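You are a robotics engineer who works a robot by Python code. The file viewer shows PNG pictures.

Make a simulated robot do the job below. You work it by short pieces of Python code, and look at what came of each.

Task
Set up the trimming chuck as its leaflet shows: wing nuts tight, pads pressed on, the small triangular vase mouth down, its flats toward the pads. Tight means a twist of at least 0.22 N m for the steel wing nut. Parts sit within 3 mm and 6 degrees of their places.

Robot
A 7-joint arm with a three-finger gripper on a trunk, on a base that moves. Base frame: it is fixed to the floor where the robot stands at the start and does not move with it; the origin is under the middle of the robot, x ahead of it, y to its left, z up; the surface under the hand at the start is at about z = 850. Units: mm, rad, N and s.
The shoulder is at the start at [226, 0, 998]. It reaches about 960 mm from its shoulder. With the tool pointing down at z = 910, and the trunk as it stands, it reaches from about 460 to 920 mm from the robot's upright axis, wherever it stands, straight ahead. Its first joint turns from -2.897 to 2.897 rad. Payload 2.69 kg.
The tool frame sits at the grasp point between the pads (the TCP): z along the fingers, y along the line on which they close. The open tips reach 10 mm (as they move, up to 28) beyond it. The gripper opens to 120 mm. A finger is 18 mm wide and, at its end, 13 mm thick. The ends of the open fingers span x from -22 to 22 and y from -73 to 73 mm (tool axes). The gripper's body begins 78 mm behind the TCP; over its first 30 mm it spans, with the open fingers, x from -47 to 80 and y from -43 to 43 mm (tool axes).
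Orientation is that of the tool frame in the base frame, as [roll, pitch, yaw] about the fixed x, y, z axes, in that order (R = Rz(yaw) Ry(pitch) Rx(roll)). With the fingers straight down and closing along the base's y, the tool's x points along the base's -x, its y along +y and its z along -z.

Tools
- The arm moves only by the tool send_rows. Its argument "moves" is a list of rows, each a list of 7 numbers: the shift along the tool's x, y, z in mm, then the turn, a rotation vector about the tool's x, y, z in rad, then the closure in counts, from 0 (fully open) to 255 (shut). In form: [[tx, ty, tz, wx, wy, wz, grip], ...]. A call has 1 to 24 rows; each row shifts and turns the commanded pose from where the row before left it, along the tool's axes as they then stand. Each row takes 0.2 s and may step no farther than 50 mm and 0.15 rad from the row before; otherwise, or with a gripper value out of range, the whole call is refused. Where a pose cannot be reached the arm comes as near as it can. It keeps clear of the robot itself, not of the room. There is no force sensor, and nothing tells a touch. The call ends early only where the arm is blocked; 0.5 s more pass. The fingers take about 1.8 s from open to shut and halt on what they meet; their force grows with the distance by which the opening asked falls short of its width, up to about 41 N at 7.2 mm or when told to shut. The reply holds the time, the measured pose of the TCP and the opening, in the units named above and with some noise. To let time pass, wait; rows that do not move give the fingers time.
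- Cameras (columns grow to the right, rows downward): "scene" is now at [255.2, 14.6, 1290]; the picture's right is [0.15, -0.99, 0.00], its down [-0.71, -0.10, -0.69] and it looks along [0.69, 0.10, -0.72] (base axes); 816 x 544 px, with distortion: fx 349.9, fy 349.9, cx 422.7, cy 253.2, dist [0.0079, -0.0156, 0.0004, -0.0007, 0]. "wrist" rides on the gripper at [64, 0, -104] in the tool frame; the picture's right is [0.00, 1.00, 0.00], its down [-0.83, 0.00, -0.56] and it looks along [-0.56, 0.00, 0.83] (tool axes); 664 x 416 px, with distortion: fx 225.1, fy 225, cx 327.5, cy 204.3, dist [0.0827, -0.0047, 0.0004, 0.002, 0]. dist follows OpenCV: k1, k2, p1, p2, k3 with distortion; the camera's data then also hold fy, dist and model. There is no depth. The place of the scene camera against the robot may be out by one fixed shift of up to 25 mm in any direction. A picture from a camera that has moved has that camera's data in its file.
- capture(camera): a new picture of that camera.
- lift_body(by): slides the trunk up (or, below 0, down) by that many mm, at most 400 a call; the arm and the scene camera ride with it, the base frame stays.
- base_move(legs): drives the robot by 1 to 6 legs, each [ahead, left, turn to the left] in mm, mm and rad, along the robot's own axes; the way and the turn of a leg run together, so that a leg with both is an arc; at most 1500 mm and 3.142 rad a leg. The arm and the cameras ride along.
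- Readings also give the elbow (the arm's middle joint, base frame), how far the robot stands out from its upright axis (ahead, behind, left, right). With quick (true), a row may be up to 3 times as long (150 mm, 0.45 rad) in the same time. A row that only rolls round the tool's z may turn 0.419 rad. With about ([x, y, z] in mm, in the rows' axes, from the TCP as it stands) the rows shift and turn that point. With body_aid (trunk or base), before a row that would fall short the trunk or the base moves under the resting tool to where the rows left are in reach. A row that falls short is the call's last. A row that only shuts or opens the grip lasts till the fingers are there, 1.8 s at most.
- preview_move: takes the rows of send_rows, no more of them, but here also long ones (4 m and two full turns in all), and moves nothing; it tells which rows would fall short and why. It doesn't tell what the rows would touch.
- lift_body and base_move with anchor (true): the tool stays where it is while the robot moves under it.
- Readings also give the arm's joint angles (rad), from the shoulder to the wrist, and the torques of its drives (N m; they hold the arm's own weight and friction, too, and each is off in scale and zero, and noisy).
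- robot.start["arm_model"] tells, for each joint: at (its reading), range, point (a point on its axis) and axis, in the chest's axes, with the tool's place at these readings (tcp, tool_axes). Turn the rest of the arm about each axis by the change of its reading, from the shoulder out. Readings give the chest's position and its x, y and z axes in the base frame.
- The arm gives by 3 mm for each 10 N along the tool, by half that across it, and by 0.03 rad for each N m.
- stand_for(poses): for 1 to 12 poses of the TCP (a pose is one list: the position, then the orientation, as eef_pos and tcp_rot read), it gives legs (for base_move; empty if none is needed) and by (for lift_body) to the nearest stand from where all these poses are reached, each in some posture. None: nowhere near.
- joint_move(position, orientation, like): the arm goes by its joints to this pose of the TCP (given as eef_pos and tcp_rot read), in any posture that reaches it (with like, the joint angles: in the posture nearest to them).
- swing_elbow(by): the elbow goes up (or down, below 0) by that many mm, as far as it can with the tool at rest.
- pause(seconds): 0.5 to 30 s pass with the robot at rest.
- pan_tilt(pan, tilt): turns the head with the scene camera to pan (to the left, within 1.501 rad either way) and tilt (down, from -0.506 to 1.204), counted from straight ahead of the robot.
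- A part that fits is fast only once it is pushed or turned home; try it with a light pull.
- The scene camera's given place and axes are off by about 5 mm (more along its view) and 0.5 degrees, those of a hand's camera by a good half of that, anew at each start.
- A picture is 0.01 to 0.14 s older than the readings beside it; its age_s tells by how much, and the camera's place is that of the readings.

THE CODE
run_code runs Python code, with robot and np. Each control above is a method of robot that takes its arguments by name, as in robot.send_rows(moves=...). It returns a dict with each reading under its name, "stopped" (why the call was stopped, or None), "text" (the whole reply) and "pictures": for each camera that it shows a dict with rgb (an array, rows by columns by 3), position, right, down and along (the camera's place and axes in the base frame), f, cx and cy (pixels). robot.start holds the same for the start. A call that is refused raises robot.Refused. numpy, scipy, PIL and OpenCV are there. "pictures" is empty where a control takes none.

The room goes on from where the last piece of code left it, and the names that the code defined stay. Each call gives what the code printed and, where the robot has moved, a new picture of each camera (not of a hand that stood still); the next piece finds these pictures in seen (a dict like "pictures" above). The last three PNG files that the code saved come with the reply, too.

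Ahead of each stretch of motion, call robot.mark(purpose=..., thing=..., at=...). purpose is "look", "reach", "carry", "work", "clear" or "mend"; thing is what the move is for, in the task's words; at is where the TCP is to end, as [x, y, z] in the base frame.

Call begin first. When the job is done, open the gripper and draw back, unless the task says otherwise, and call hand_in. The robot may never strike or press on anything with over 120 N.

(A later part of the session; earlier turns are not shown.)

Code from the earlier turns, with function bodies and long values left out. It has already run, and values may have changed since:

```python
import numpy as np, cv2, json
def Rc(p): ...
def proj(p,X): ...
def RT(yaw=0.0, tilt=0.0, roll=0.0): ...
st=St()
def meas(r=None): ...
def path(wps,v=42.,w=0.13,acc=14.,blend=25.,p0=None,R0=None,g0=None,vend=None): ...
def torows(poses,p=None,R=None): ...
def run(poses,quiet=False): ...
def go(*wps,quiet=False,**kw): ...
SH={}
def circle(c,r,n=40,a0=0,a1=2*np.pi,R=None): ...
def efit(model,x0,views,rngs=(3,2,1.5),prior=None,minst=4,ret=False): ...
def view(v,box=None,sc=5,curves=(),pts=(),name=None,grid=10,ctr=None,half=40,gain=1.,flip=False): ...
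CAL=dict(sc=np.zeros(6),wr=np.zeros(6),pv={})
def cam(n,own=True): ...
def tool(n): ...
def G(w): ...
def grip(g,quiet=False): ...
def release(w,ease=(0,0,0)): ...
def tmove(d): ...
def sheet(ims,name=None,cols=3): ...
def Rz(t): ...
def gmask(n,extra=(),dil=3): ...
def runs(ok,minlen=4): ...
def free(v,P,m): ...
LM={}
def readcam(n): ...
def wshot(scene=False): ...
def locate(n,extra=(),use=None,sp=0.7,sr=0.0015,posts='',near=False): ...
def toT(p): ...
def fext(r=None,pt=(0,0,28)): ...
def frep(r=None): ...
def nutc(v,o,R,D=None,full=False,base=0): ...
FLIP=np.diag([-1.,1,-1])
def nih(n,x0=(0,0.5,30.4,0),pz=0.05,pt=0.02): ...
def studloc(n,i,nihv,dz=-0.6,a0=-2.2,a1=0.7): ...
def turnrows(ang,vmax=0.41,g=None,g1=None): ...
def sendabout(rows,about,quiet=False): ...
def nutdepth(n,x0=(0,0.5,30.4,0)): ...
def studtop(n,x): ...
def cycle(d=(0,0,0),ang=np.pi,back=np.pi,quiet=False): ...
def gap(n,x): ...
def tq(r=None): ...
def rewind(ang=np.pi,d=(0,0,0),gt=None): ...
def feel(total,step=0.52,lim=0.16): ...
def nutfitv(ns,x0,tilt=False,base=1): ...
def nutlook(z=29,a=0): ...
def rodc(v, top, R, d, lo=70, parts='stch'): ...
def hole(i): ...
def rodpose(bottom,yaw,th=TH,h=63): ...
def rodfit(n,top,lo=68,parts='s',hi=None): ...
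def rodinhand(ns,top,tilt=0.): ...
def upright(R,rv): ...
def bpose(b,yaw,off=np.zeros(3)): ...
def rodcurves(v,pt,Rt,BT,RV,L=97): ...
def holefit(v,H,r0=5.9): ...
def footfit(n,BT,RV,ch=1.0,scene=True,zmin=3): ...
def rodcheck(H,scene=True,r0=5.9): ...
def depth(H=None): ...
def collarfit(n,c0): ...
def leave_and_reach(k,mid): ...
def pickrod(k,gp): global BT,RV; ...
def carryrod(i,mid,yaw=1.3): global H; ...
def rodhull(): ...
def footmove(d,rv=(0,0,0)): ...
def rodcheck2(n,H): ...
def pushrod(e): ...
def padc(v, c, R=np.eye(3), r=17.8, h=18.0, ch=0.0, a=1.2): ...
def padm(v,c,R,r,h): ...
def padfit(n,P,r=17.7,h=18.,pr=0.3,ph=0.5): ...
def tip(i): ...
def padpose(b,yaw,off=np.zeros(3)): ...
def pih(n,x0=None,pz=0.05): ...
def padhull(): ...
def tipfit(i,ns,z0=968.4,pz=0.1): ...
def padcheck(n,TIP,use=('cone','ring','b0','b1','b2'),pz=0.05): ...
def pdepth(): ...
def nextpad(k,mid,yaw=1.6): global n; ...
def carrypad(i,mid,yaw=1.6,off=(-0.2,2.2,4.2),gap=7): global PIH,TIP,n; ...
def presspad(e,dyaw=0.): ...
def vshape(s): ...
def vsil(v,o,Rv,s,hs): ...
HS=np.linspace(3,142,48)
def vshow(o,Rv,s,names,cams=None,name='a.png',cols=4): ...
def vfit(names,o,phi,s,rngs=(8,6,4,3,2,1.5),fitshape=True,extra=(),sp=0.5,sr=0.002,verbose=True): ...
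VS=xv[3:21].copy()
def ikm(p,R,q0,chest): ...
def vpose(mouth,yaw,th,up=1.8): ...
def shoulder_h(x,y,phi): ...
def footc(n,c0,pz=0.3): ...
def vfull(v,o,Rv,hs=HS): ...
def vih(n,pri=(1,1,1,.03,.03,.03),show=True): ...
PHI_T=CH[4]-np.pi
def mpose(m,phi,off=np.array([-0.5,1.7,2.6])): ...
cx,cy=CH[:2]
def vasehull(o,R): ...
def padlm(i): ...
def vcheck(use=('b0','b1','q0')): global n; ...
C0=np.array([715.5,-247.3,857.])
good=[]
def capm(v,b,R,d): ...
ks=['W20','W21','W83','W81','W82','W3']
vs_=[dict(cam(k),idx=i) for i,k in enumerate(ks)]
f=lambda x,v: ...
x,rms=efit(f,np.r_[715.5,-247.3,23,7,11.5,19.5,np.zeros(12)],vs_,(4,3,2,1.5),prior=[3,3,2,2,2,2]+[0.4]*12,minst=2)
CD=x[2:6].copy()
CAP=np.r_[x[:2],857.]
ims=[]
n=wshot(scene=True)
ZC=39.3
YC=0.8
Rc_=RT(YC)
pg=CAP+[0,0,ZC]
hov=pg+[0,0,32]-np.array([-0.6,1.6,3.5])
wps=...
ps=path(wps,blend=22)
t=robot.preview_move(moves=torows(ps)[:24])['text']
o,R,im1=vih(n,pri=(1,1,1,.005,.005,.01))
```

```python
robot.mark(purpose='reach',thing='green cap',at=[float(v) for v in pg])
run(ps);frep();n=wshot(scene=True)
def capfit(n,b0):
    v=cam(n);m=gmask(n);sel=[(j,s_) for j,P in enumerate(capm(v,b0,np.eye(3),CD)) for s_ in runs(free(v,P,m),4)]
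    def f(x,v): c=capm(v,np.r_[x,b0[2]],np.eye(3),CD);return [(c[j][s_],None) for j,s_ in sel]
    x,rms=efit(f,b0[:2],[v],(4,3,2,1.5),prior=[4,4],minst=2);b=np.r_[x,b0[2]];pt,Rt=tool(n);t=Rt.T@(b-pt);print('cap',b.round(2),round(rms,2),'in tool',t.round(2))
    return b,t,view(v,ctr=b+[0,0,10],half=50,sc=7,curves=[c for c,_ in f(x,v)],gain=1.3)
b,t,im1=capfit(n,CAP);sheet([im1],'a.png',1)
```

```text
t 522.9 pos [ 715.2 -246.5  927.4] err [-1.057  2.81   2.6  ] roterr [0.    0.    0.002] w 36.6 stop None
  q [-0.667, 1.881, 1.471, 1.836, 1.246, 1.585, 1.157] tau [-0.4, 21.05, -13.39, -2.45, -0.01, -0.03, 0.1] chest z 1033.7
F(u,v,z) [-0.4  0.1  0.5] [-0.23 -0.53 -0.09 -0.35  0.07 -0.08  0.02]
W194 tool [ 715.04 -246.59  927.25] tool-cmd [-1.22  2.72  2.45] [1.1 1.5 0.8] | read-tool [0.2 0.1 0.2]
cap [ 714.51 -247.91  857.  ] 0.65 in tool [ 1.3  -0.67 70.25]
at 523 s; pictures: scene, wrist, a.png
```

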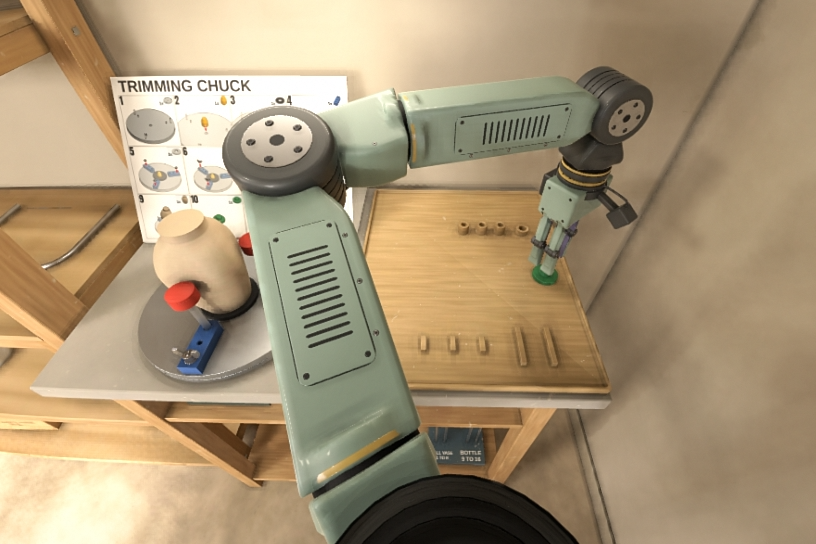

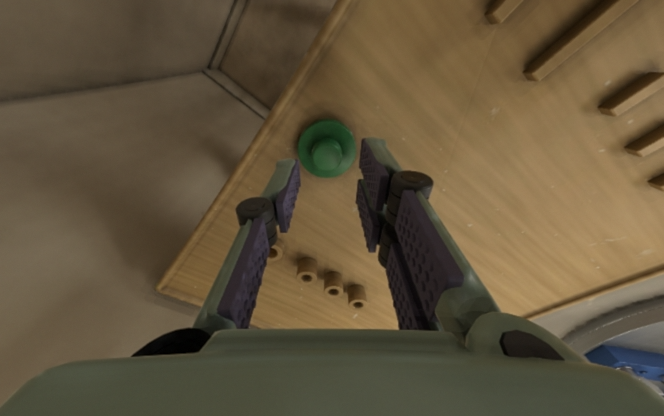

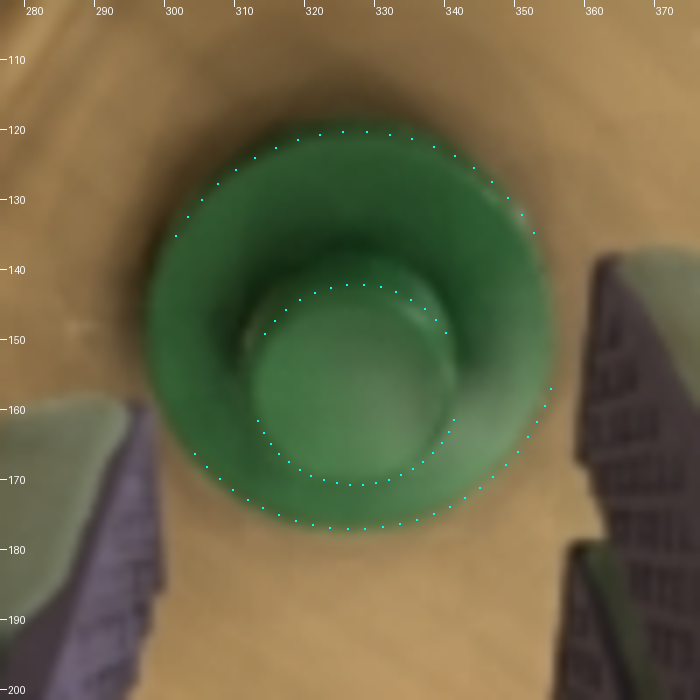

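```python
d=t-[0.3,0.45,ZC]
go((tmove(d)+[0,0,-0.3],st.R,G(32)),v=20,acc=9);frep()
n=wshot();b,t,im1=capfit(n,b)
if np.hypot(t[0],t[1]-0.45)<2.2 and 37.8<t[2]<41.5:
    grip(G(15));frep();n=wshot();b,t,im2=capfit(n,b);sheet([im1,im2],'a.png',2)
else: sheet([im1],'a.png',1)
```

```text
t 524.1 pos [ 715.4 -248.9  896.9] err [-0.962  1.907  3.348] roterr [-0.     0.001 -0.   ] w 32.5 stop None
  q [-0.66, 1.843, 1.52, 1.859, 1.293, 1.541, 1.141] tau [0.21, 21.64, -13.36, -2.24, -0.11, 0.07, 0.14] chest z 1033.6
F(u,v,z) [-0.   0.1  0. ] [ 0.38 -0.16  0.06 -0.68 -0.03  0.03  0.06]
W195 tool [ 714.82 -248.61  896.55] tool-cmd [-1.54  2.2   3.  ] [ 0.1  1.  -1.2] | read-tool [ 0.6 -0.3  0.3]
cap [ 714.53 -247.99  857.  ] 0.73 in tool [-0.27  0.6  39.55]
t 525.3 pos [ 715.3 -248.9  896.9] err [-1.062  1.907  3.348] roterr [-0.     0.001 -0.   ] w 20.8 stop None
  q [-0.66, 1.843, 1.52, 1.859, 1.293, 1.541, 1.141] tau [0.03, 22.05, -13.55, -2.3, -0.11, 0.06, 0.11] chest z 1033.6
F(u,v,z) [-0.1  0.  -0.8] [ 0.2   0.25 -0.13 -0.74 -0.03  0.02  0.03]
W196 tool [ 714.78 -248.62  896.55] tool-cmd [-1.58  2.19  3.  ] [-0.   0.9 -1.2] | read-tool [ 0.5 -0.3  0.3]
cap [ 714.69 -247.93  857.  ] 0.64 in tool [-0.45  0.51 39.55]
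at 525 s; pictures: scene, wrist, a.png
```

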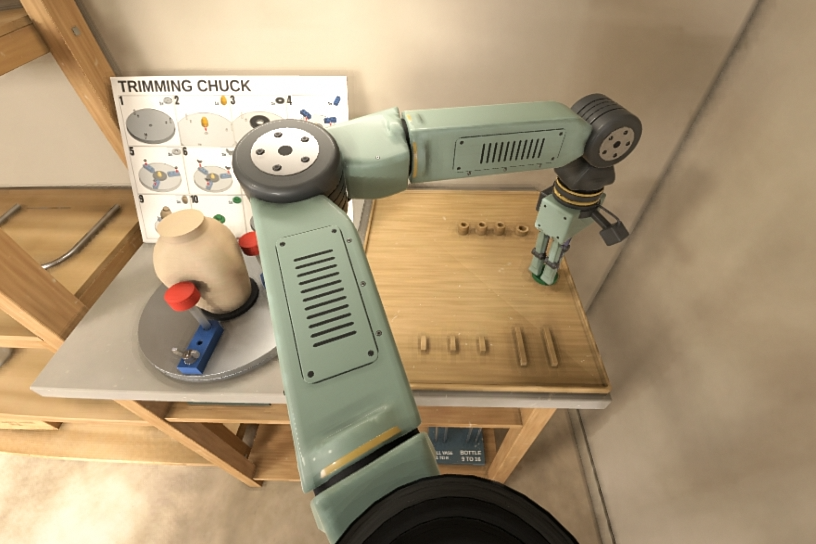

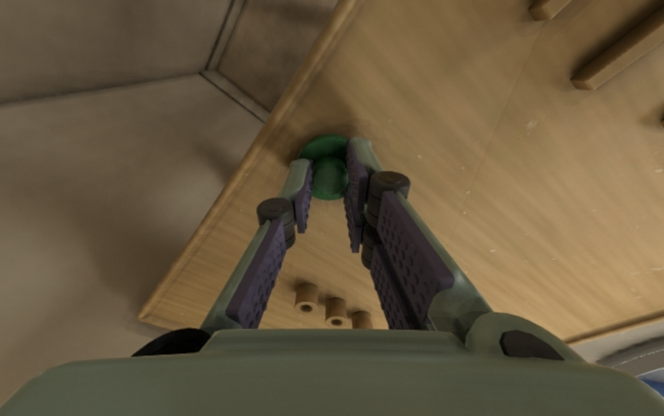

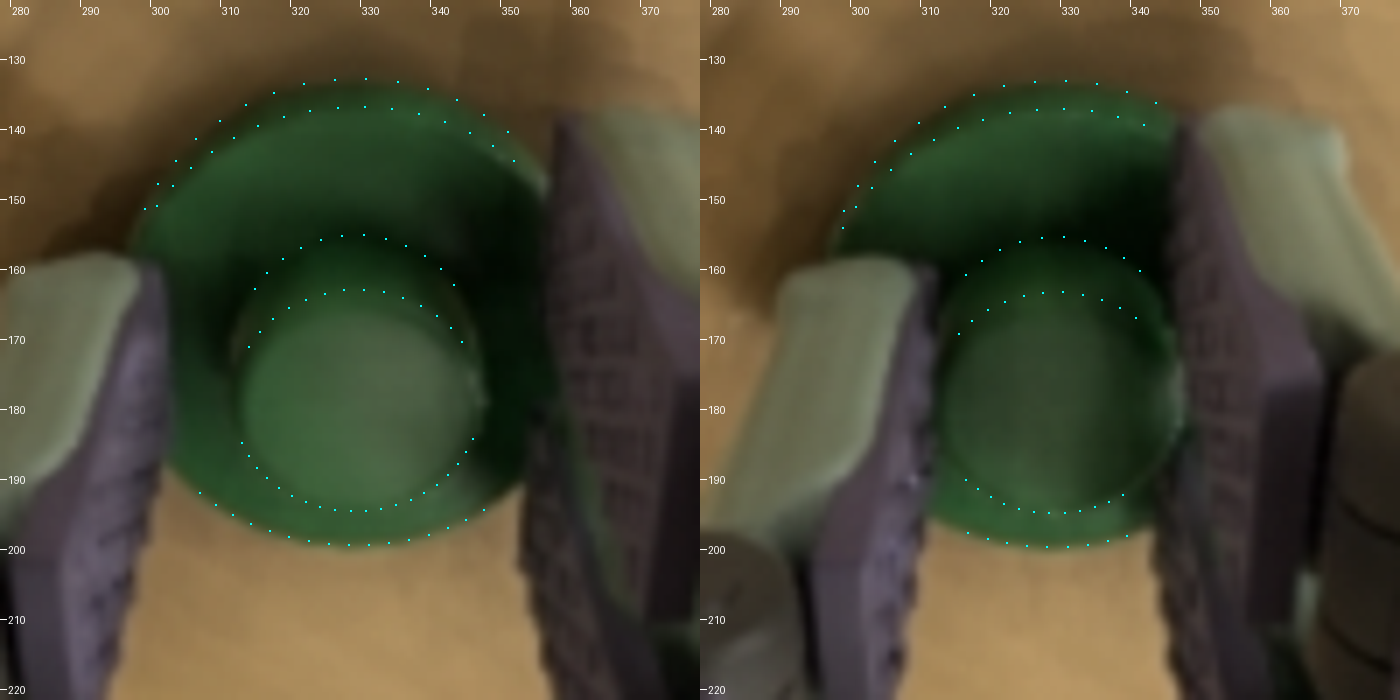

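```python
CIH=np.array([-0.6,0.5,39.55]);FT=np.array([cx-0.2,cy+0.3,1034.2])
def cpose(b,yaw=YC,off=np.array([-0.5,2.6,3.2])): R=RT(yaw);return np.array(b,float)-R@CIH-off,R
robot.mark(purpose='carry',thing='green cap',at=[float(v) for v in FT+[0,0,39.5]])
wps=[(st.p+[0,0,45],st.R,st.g),(*cpose([675,-60,1005],0.85),st.g),(*cpose([622,130,1050],0.92),st.g),(*cpose(FT+[3,-12,15],0.95),st.g),(*cpose(FT+[0,0,9],0.95),st.g,10)]
ps=path(wps,blend=45);print(len(ps));t=robot.preview_move(moves=torows(ps)[:24])['text'];print(t)
def caphull(): return np.vstack([circle(CIH-[0,0,z],r,20) for z,r in ((0,23),(8,23),(21,12))])
def capcheck():
    global n
    frep();n=wshot(scene=True);v=cam(n);pt,Rt=tool(n);m=gmask(n,[caphull()],dil=2);P=circle(FT,28.2,90);rs=runs(free(v,P,m),4)
    if rs:
        f=lambda x,v:[(circle([x[0],x[1],FT[2]],28.2,90)[s_],None) for s_ in rs]
        x,rms=efit(f,FT[:2],[v],(3,2,1.5),prior=[3,3],minst=1.5);cs=[c for c,_ in f(x,v)]
    else: x,rms,cs=FT[:2],-1,[]
    b=pt+Rt@CIH;e=b-np.r_[x,FT[2]];print('foot',(x-FT[:2]).round(2),round(rms,2),'cap-foot',e.round(2))
    vs=cam('S'+n[1:]);Rp=Rt@FLIP
    sheet([view(v,(270,100,390,220),6,cs+[(c,1) for c in capm(v,b,Rp,CD)],gain=1.3),view(vs,ctr=FT+[0,0,8],half=36,sc=10,curves=[circle(FT,28.2,60)]+[(c,1) for c in capm(vs,b,Rp,CD)])],'a.png',2);return e
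if t.startswith('every'): run(ps);e=capcheck()
```

```text
18
every row is in reach
t 529.3 pos [ 581.7  271.1 1082.6] err [-0.418  2.979  3.05 ] roterr [0.    0.005 0.002] w 20.8 stop None
  q [-1.691, 1.953, 1.215, 1.501, 1.19, 1.932, 2.243] tau [-0.3, 23.9, -12.5, -2.31, 0.03, -0.03, 0.03] chest z 1033.6
F(u,v,z) [-0.3 -0.3 -0.7] [-0.13  0.53  0.03 -0.12  0.06 -0.1  -0.05]
W197 tool [ 581.89  271.56 1082.06] tool-cmd [-0.23  3.44  2.51] [-0.1  5.2  1.3] | read-tool [-0.2 -0.5  0.5]
foot [-0.24  1.  ] 0.26 cap-foot [ 0.3  -0.16  8.31]
at 529 s; pictures: scene, wrist, a.png
```

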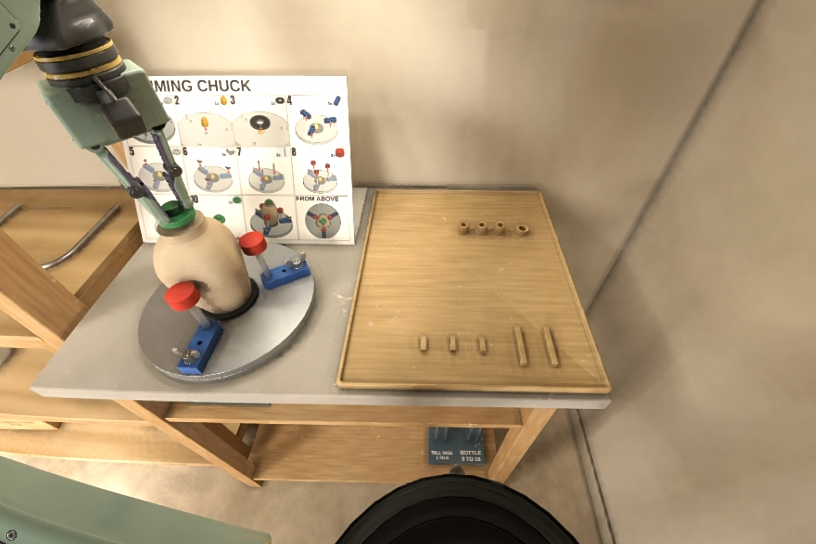

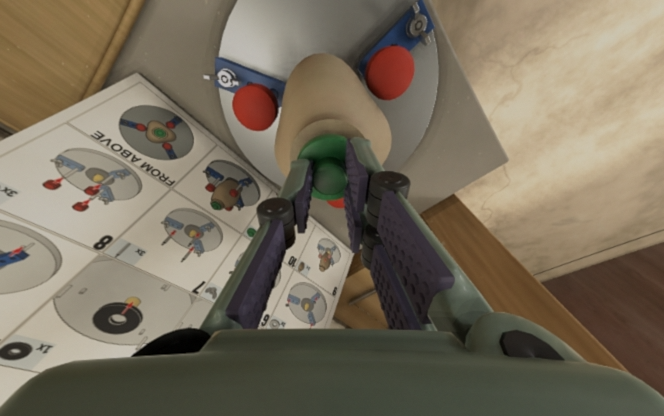

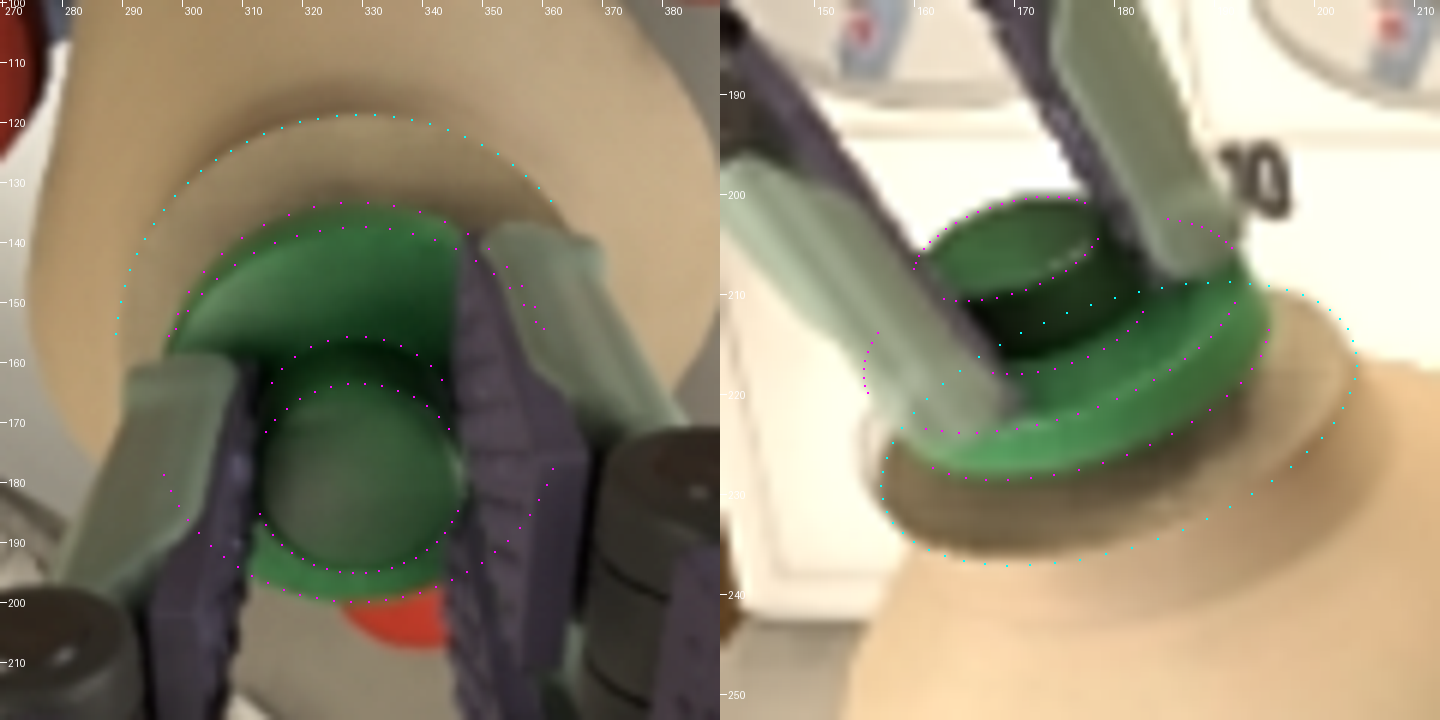

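```python
go((st.p+[-0.3,0.1,-9.3],st.R,st.g),v=3,acc=2.5);e=capcheck()
```

```text
t 530.3 pos [ 581.2  271.  1074.3] err [-0.618  2.779  4.05 ] roterr [0.002 0.004 0.002] w 20.8 stop None
  q [-1.696, 1.941, 1.22, 1.518, 1.197, 1.92, 2.236] tau [-0.15, 23.31, -12.43, -2.65, -0.08, 0.05, 0.1] chest z 1033.6
F(u,v,z) [-0.1 -0.   0.2] [ 0.02 -0.06  0.21 -0.51 -0.05 -0.02  0.02]
W198 tool [ 582.2   270.66 1074.21] tool-cmd [0.38 2.44 3.96] [1.3 4.1 1.1] | read-tool [-1.   0.3  0.1]
foot [-0.1   0.29] 0.22 cap-foot [ 0.52 -0.3   0.46]
at 530 s; pictures: scene, wrist, a.png
```

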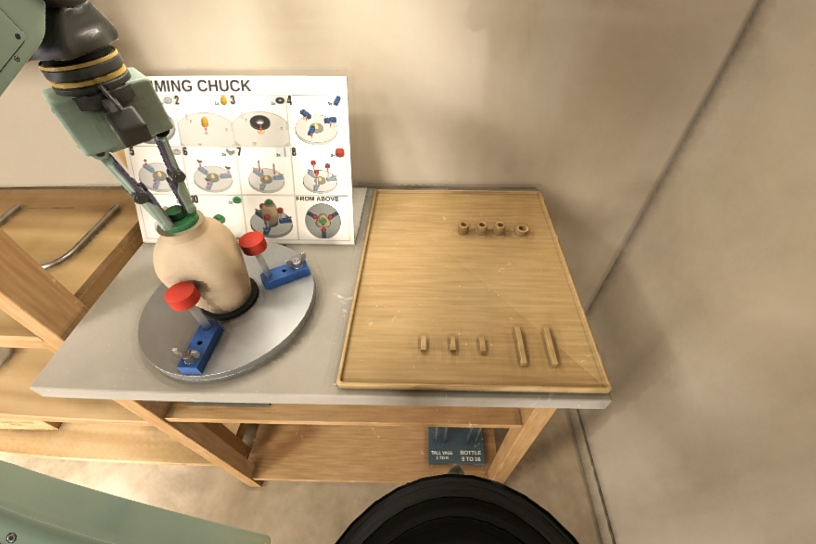

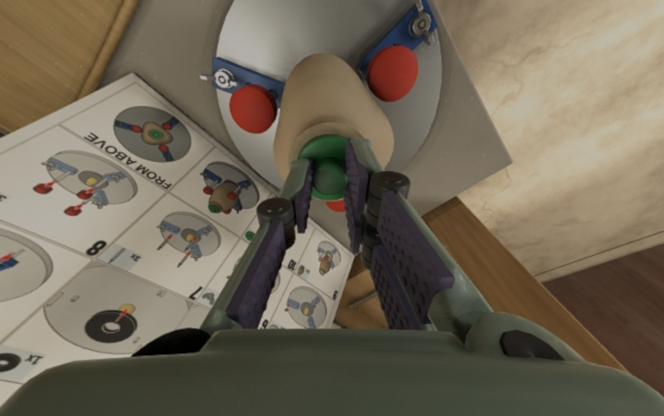

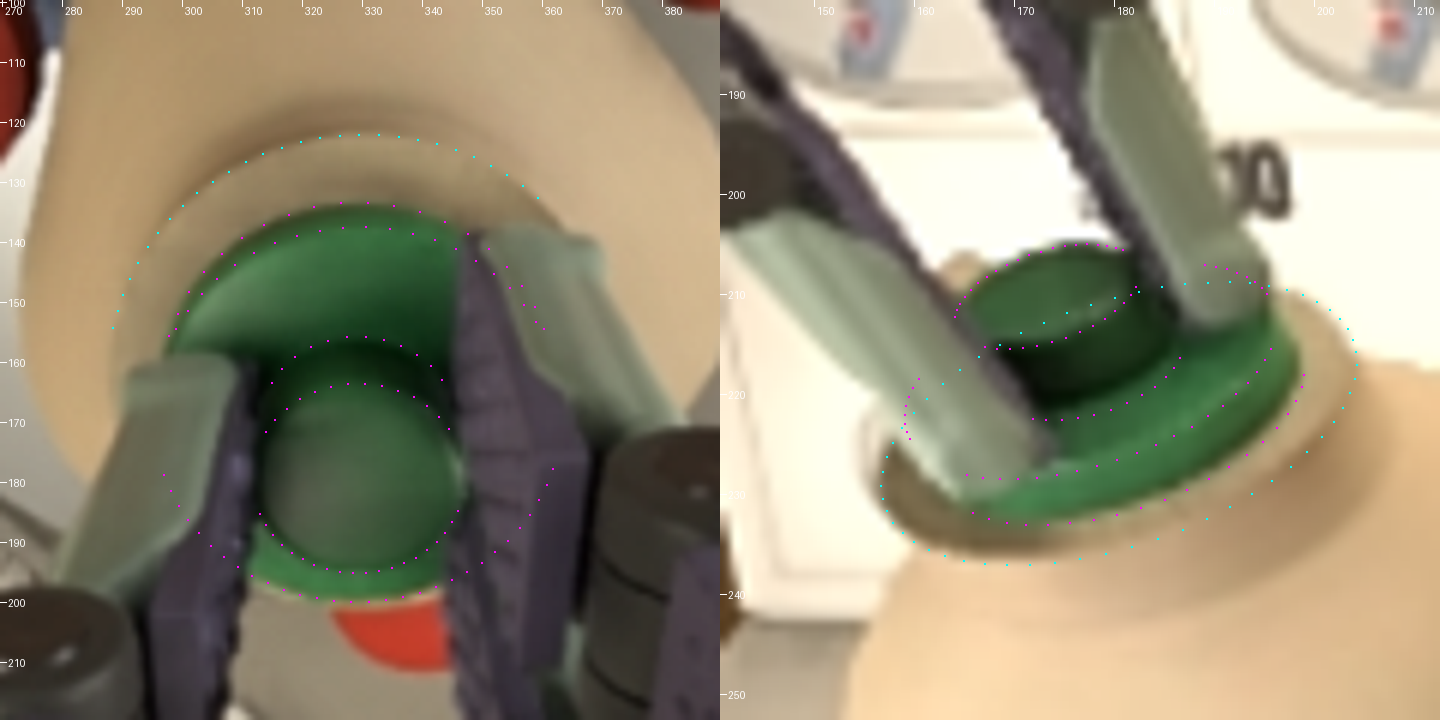

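```python
run([(st.p+[-0.3,0.2,-1.4],st.R.copy(),st.g)],quiet=True);F,_=fext();print(F.round(1),meas(st.last)[0])
if F[2]<1.5:
    run([(st.p+[0,0,-1.0],st.R.copy(),st.g)],quiet=True);F,_=fext();print(F.round(1),meas(st.last)[0])
robot.mark(purpose='clear',thing='green cap',at=[560.0,150.0,1115.0])
ps,p=release(40,(0,0,1.2));run(ps)
e=capcheck()
wps=[(st.p+[0,0,24],st.R,G(44)),([568,222,1108],RT(0.95,0.15),G(70)),([560,120,1115],RT(0.95,0.3),G(100))]
ps=path(wps,v=32,blend=12);print(len(ps));t=robot.preview_move(moves=torows(ps)[:24])['text'];print(t)
for p_,R_,g_ in ps: print((p_+R_@[0,0,29]+[-0.5,2.6,3.5]).round(0),int(g_),end=' ')
```

```text
[ 0.2 -1.8  6.6] [ 581.   271.4 1074.2]
t 531.9 pos [ 581.9  271.2 1073.9] err [0.382 2.779 3.85 ] roterr [0.002 0.002 0.002] w 39.7 stop None
  q [-1.696, 1.937, 1.22, 1.518, 1.199, 1.918, 2.238] tau [-0.6, 23.19, -12.54, -2.24, -0.03, -0.03, 0.06] chest z 1033.6
F(u,v,z) [-0.1 -0.3  0.4] [-0.43 -0.23  0.12 -0.14  0.01 -0.09 -0.02]
W199 tool [ 582.03  271.93 1073.36] tool-cmd [0.51 3.51 3.31] [0.9 1.3 0.9] | read-tool [-0.1 -0.7  0.5]
foot [-0.51  0.89] 0.33 cap-foot [ 0.87  0.36 -0.39]
8
every row is in reach
[ 581.  271. 1054.] 166 [ 579.  265. 1070.] 154 [ 573.  240. 1079.] 122 [ 569.  213. 1084.] 97 [ 568.  185. 1086.] 78 [ 566.  157. 1088.] 60 [ 565.  138. 1090.] 48 [ 564.  130. 1091.] 43
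at 532 s; pictures: scene, wrist, a.png
```

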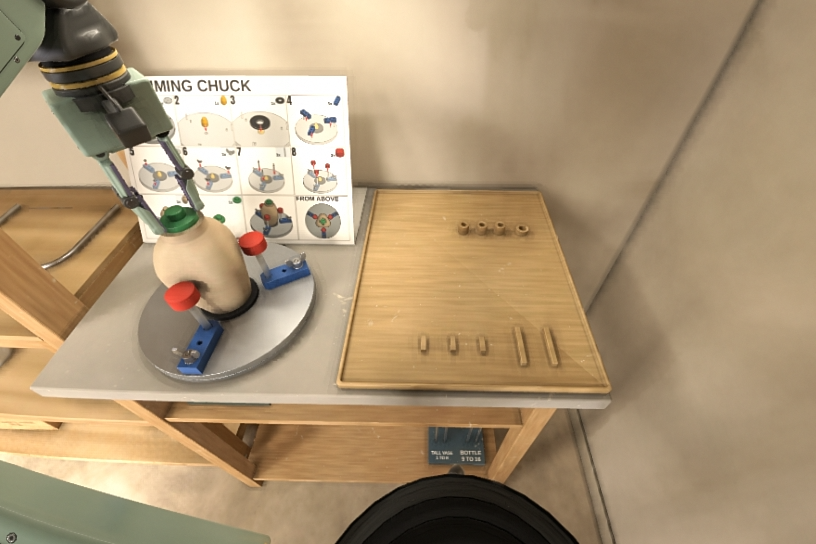

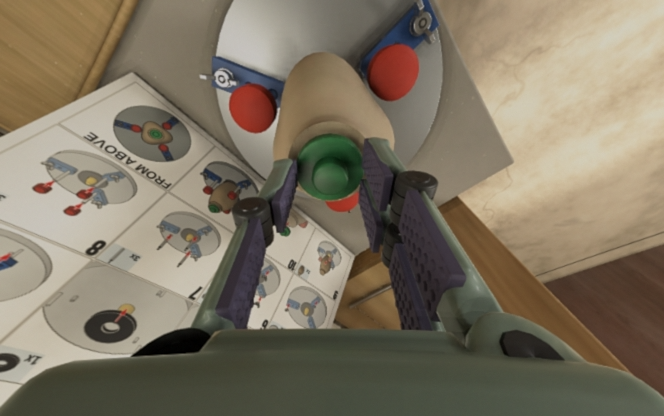

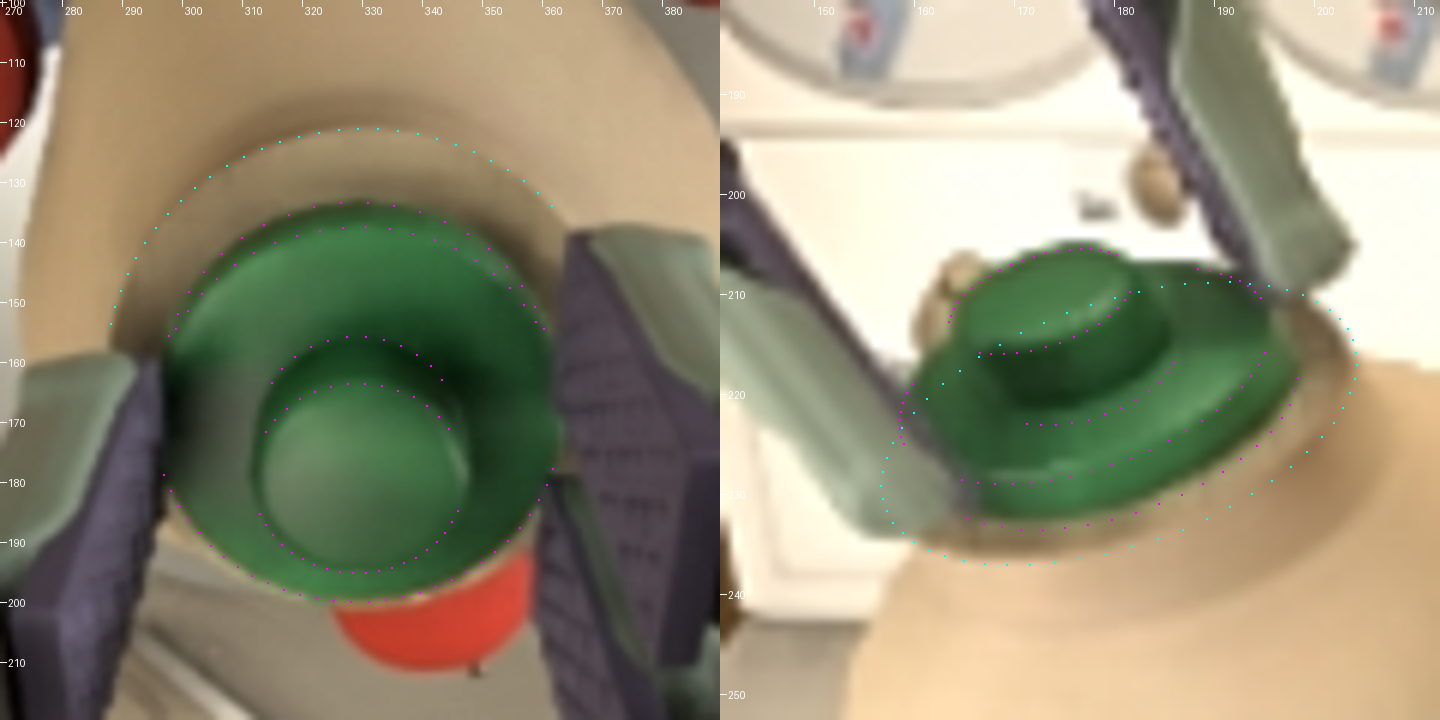

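```python
run(ps);robot.pause(seconds=1.0)
n=wshot(scene=True)
view(cam('S'+n[1:]),(110,170,350,400),6,grid=0,name='a.png')
view(cam(n),(0,0,664,340),2.6,grid=0,name='b.png',gain=1.15)
```

```text
t 534.0 pos [ 556.5  122.6 1118.3] err [-3.5  2.6  3.3] roterr [0.005 0.004 0.002] w 99.7 stop None
  q [-1.744, 1.946, 0.867, 2.026, 1.197, 1.93, 1.745] tau [-0.54, 16.56, -9.84, -3.93, 0.71, -0.08, 0.08] chest z 1033.4
W200 tool [ 557.28  123.09 1118.62] tool-cmd [-2.72  3.09  3.62] [3.7 4.2 0.1] | read-tool [-0.8 -0.5 -0.3]
at 535 s; pictures: scene, wrist, a.png, b.png
```

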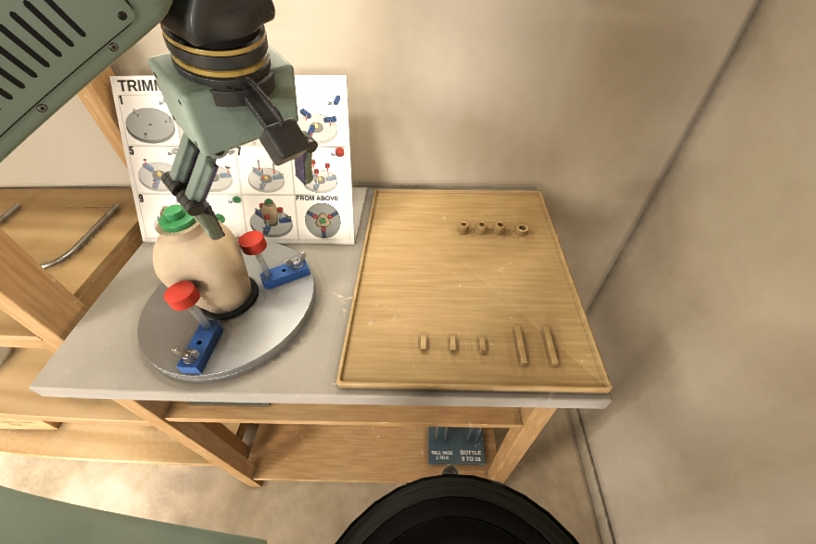

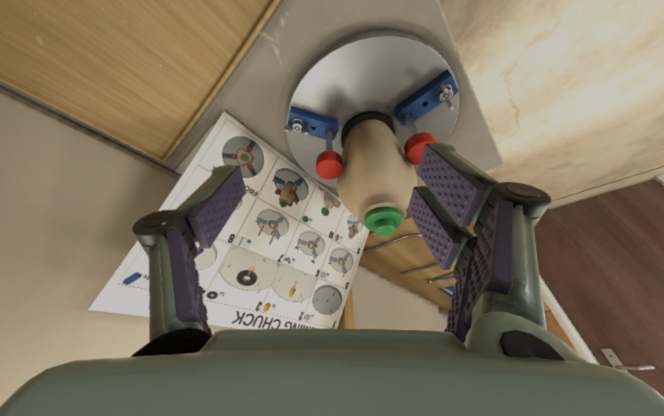

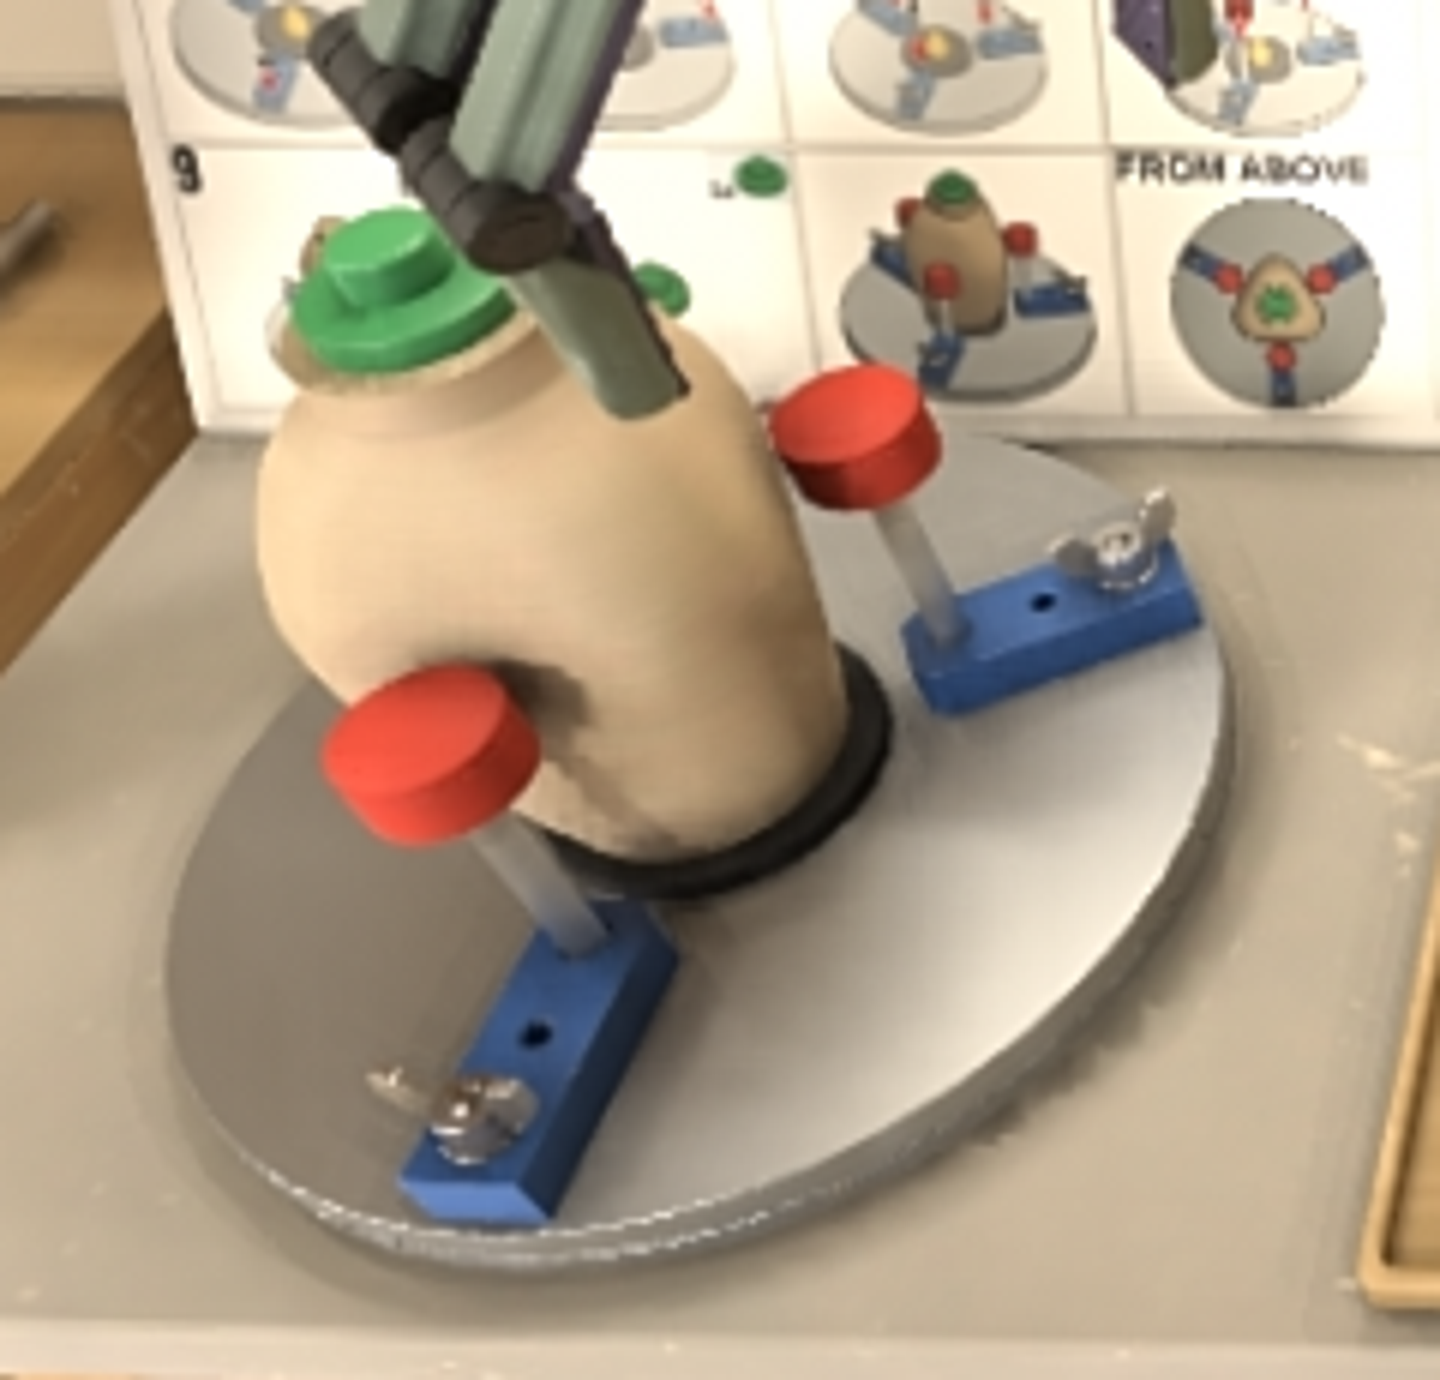

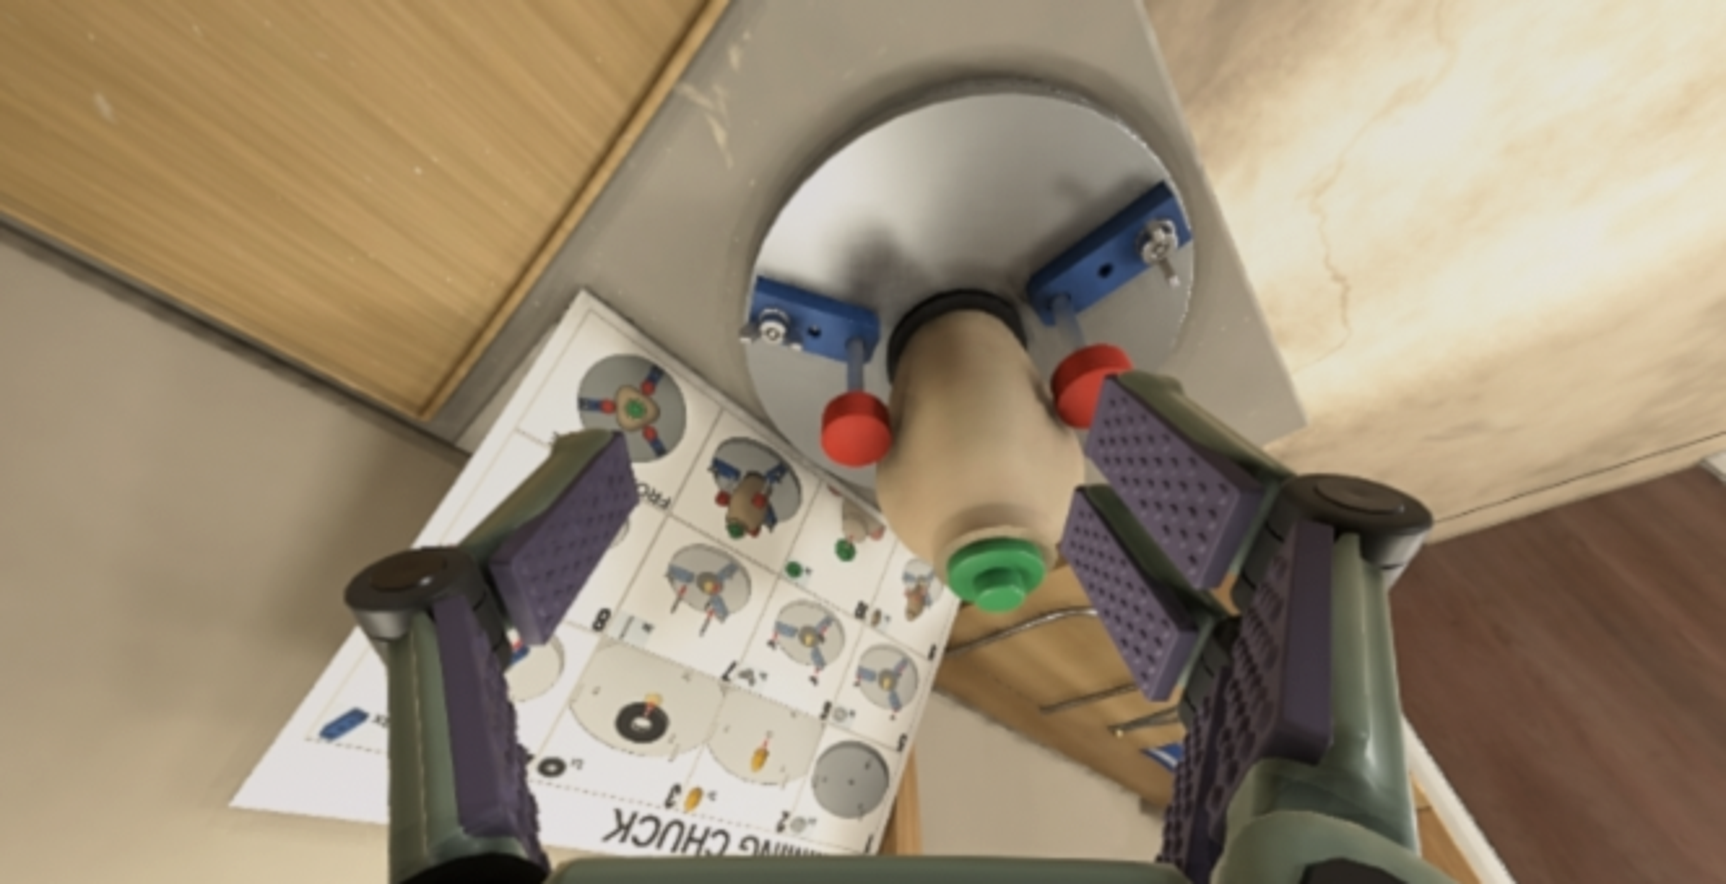

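```python
ims=[]
for k in ('W199','W200'):
    CAL['pv'][k]=0.5*readcam(k);pt,Rt=tool(k);o_=Rt.T@(np.array([cx,cy,878.8])-pt);R_=Rt.T@Rz(PHI_T)
    ex=[vasehull(o_,R_)]+[(np.vstack([circle(hole(i)+[0,0,z],19,16) for z in (65,85)])-pt)@Rt for i in range(3)]
    cs=locate(k,ex,use=['b0','b1'],sp=1.0,sr=0.003);v=cam(k);m=gmask(k,ex[1:]+[(circle([cx,cy,1045],33,16)-pt)@Rt])
    sel=[(j,s_) for j,(P,ok) in enumerate(vsil(v,np.array([cx,cy,878.8]),Rz(PHI_T),VS,HS)) for s_ in runs(ok&free(v,P,m),4)]
    def f(x,v): c=vsil(v,np.array([x[0],x[1],878.8]),Rz(x[2]),VS,HS);return [(c[j][0][s_],None) for j,s_ in sel]
    x,rms=efit(f,[cx,cy,PHI_T],[v],(2.5,2,1.5),prior=[3,3,.1],minst=1.5);print(k,'vase off',(x[:2]-[cx,cy]).round(2),'turn deg',np.degrees(x[2]-PHI_T).round(2),round(rms,2));cv=[c for c,_ in f(x,v)]
    b,t,_=capfit(k,np.array([cx,cy,1034.3]));print('  cap off',(b[:2]-[cx,cy]).round(2))
    ims.append(view(v,(200,10,480,250),3,cs+cv+capm(v,b,np.eye(3),CD)+[(c,1) for i in range(3) for c in LM['q%d'%i](v)],grid=0))
sheet(ims,'a.png',2)
```

```text
locate W199 [0.61 4.11 1.65] [ 12.    1.3 -11.6] rms 0.56 tool shift [1.21 2.96 0.18]
W199 tool [ 583.24  274.89 1073.54] tool-cmd [1.73 6.47 3.49] [-12.    3.8  11.3] | read-tool [-1.3 -3.7  0.4]
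W199 vase off [0.21 2.62] turn deg 0.2 0.13
cap [ 582.67  275.2  1034.3 ] 0.63 in tool [-0.4   0.8  39.23]
  cap off [0.91 4.  ]
locate W200 [0.12 0.08 0.26] [-1.7 -1.6 -0.3] rms 0.34 tool shift [0.28 0.27 0.05]
W200 tool [ 557.57  123.36 1118.66] tool-cmd [-2.43  3.36  3.66] [ 4.4  2.2 -1. ] | read-tool [-1.1 -0.8 -0.4]
W200 vase off [-0.25  1.19] turn deg -2.7 0.46
cap [ 582.12  272.16 1034.3 ] 0.38 in tool [-103.92   66.35  121.08]
  cap off [0.36 0.96]
at 535 s; pictures: a.png
```

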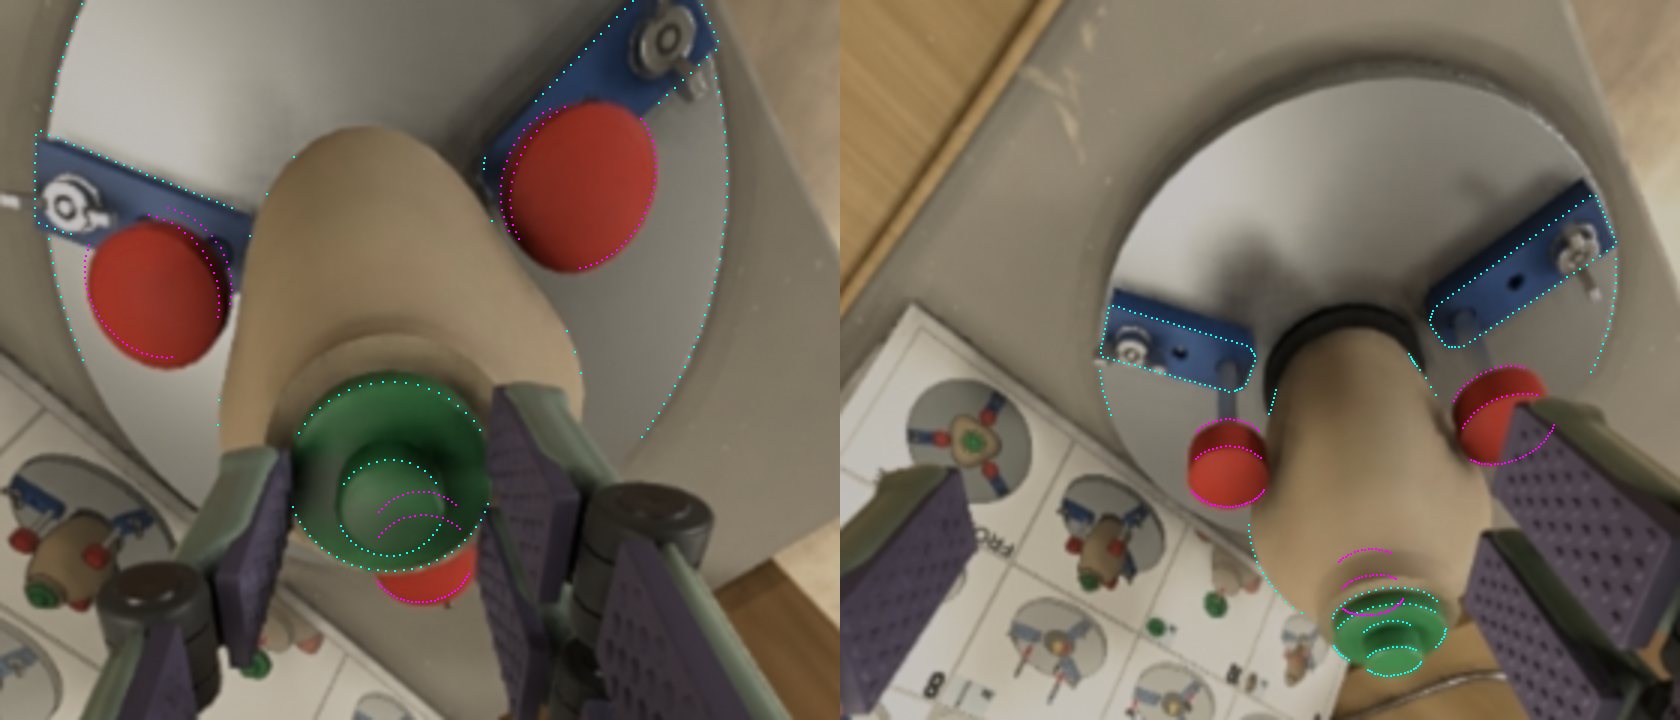

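```python
ims=[];Rr,Aa,k6=vshape(VS)
def vtop(v,o,phi,ths):
    hs=np.linspace(20,140,121)[None,:];th=ths[:,None];w=np.cos(3*th)+k6*np.cos(6*th);wt=-3*np.sin(3*th)-6*k6*np.sin(6*th);C=Rz(phi).T@(v['position']-o)
    r=Rr(hs)+Aa(hs)*w;rt=Aa(hs)*wt;rz=Rr(hs,1)+Aa(hs,1)*w;c,s_=np.cos(th),np.sin(th)
    g=(c+rt/r*s_)*(C[0]-r*c)+(s_-rt/r*c)*(C[1]-r*s_)-rz*(C[2]-hs);pos=g>0;j=np.argmax(pos,1);ok=pos.any(1)&(j>0);j=np.maximum(j,1);i=np.arange(len(ths))
    h=hs[0,j-1]+np.clip(g[i,j-1]/(g[i,j-1]-g[i,j]+1e-12),0,1);rr=Rr(h)+Aa(h)*w[:,0]
    return o+np.c_[rr*c[:,0],rr*s_[:,0],h]@Rz(phi).T,ok
ths=np.radians(np.arange(110,360,3.))
for i in range(3): LM['t%d'%i]=(lambda i:lambda v:[circle(hole(i)+[0,0,84.2],17.8,40)])(i)
for k in ('W197','W198','W199'):
    CAL['pv'][k]=0.5*readcam(k);pt,Rt=tool(k);o_=Rt.T@(np.array([cx,cy,878.8])-pt);R_=Rt.T@Rz(PHI_T)
    cs=locate(k,[vasehull(o_,R_)],use=['t0','t1'],sp=0.7,sr=0.002);v=cam(k);m=gmask(k,[caphull()])
    P,ok=vtop(v,np.array([cx,cy,878.8]),PHI_T,ths);rs=runs(ok&free(v,P,m),4)
    f=lambda x,v:[(vtop(v,np.array([x[0],x[1],878.8]),x[2],ths)[0][s_],None) for s_ in rs]
    x,rms=efit(f,[cx,cy,PHI_T],[v],(2.5,2,1.5),prior=[3,3,.1],minst=1.5);print(k,'vase off',(x[:2]-[cx,cy]).round(2),'turn deg',np.degrees(x[2]-PHI_T).round(2),round(rms,2));cv=[c for c,_ in f(x,v)]
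    if k=='W199': b,t,_=capfit(k,np.array([cx,cy,1034.3]));print('  cap off',(b[:2]-[cx,cy]).round(2));cv+=capm(v,b,np.eye(3),CD)
    ims.append(view(v,(200,10,460,220),2.3,cs+cv,grid=0))
sheet(ims,'a.png',3)
```

```text
locate W197 [0.32 0.09 0.55] [ 0.9 -5.3  6.1] rms 0.27 tool shift [ 0.4   0.08 -0.46]
W197 tool [ 582.29  271.64 1081.6 ] tool-cmd [0.17 3.52 2.05] [-1.4  4.9 -6.7] | read-tool [-0.6 -0.5  1. ]
W197 vase off [-0.04  1.07] turn deg -0.78 0.2
locate W198 [0.96 0.38 0.81] [ 0.7 -5.6  5.4] rms 0.28 tool shift [ 0.13  0.76 -0.5 ]
W198 tool [ 582.33  271.42 1073.71] tool-cmd [0.51 3.2  3.46] [-0.3  3.2 -6.5] | read-tool [-1.1 -0.4  0.6]
W198 vase off [-0.06  1.03] turn deg -0.76 0.21
locate W199 [0.16 0.35 0.6 ] [ 1.9 -5.3  6.1] rms 0.28 tool shift [ 0.62  0.1  -0.42]
W199 tool [ 582.65  272.03 1072.94] tool-cmd [1.14 3.61 2.89] [-1.3  1.5 -7.1] | read-tool [-0.8 -0.8  1. ]
W199 vase off [-0.06  1.04] turn deg -0.74 0.2
cap [ 581.83  272.55 1034.3 ] 0.58 in tool [-0.01  0.95 38.64]
  cap off [0.07 1.35]
at 535 s; pictures: a.png
```

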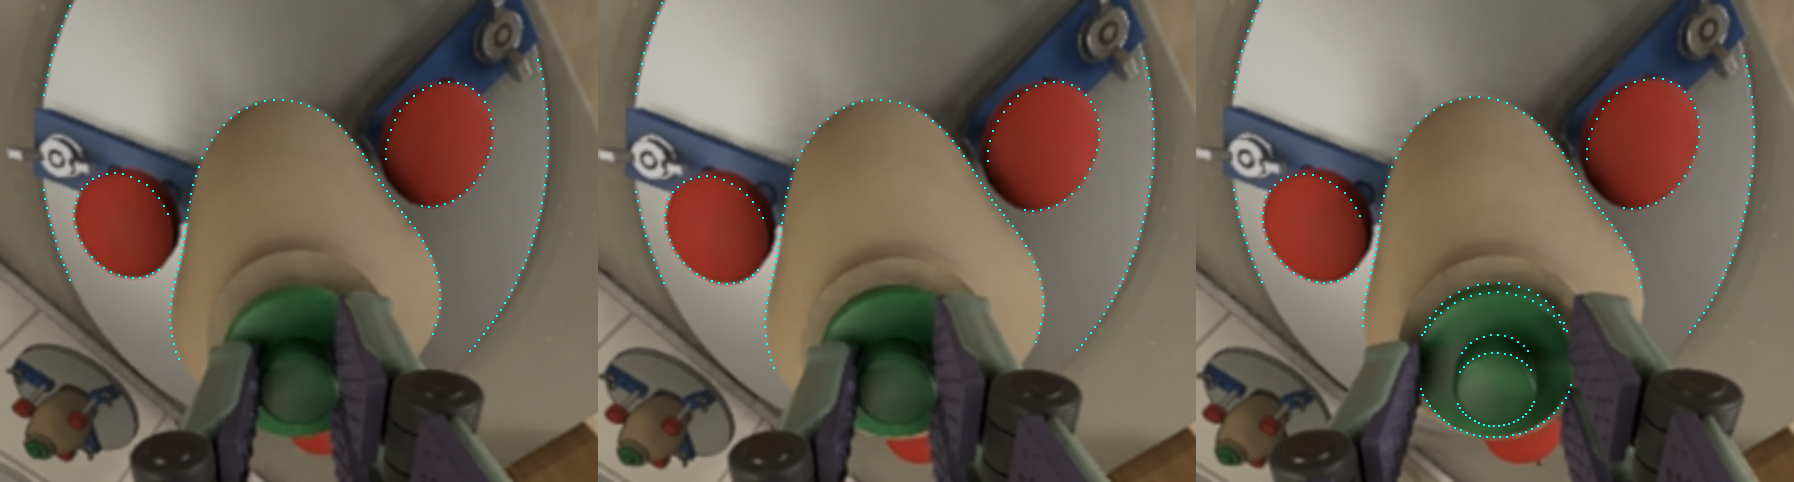

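Request:
hand_in()

```text
Handed in.
```

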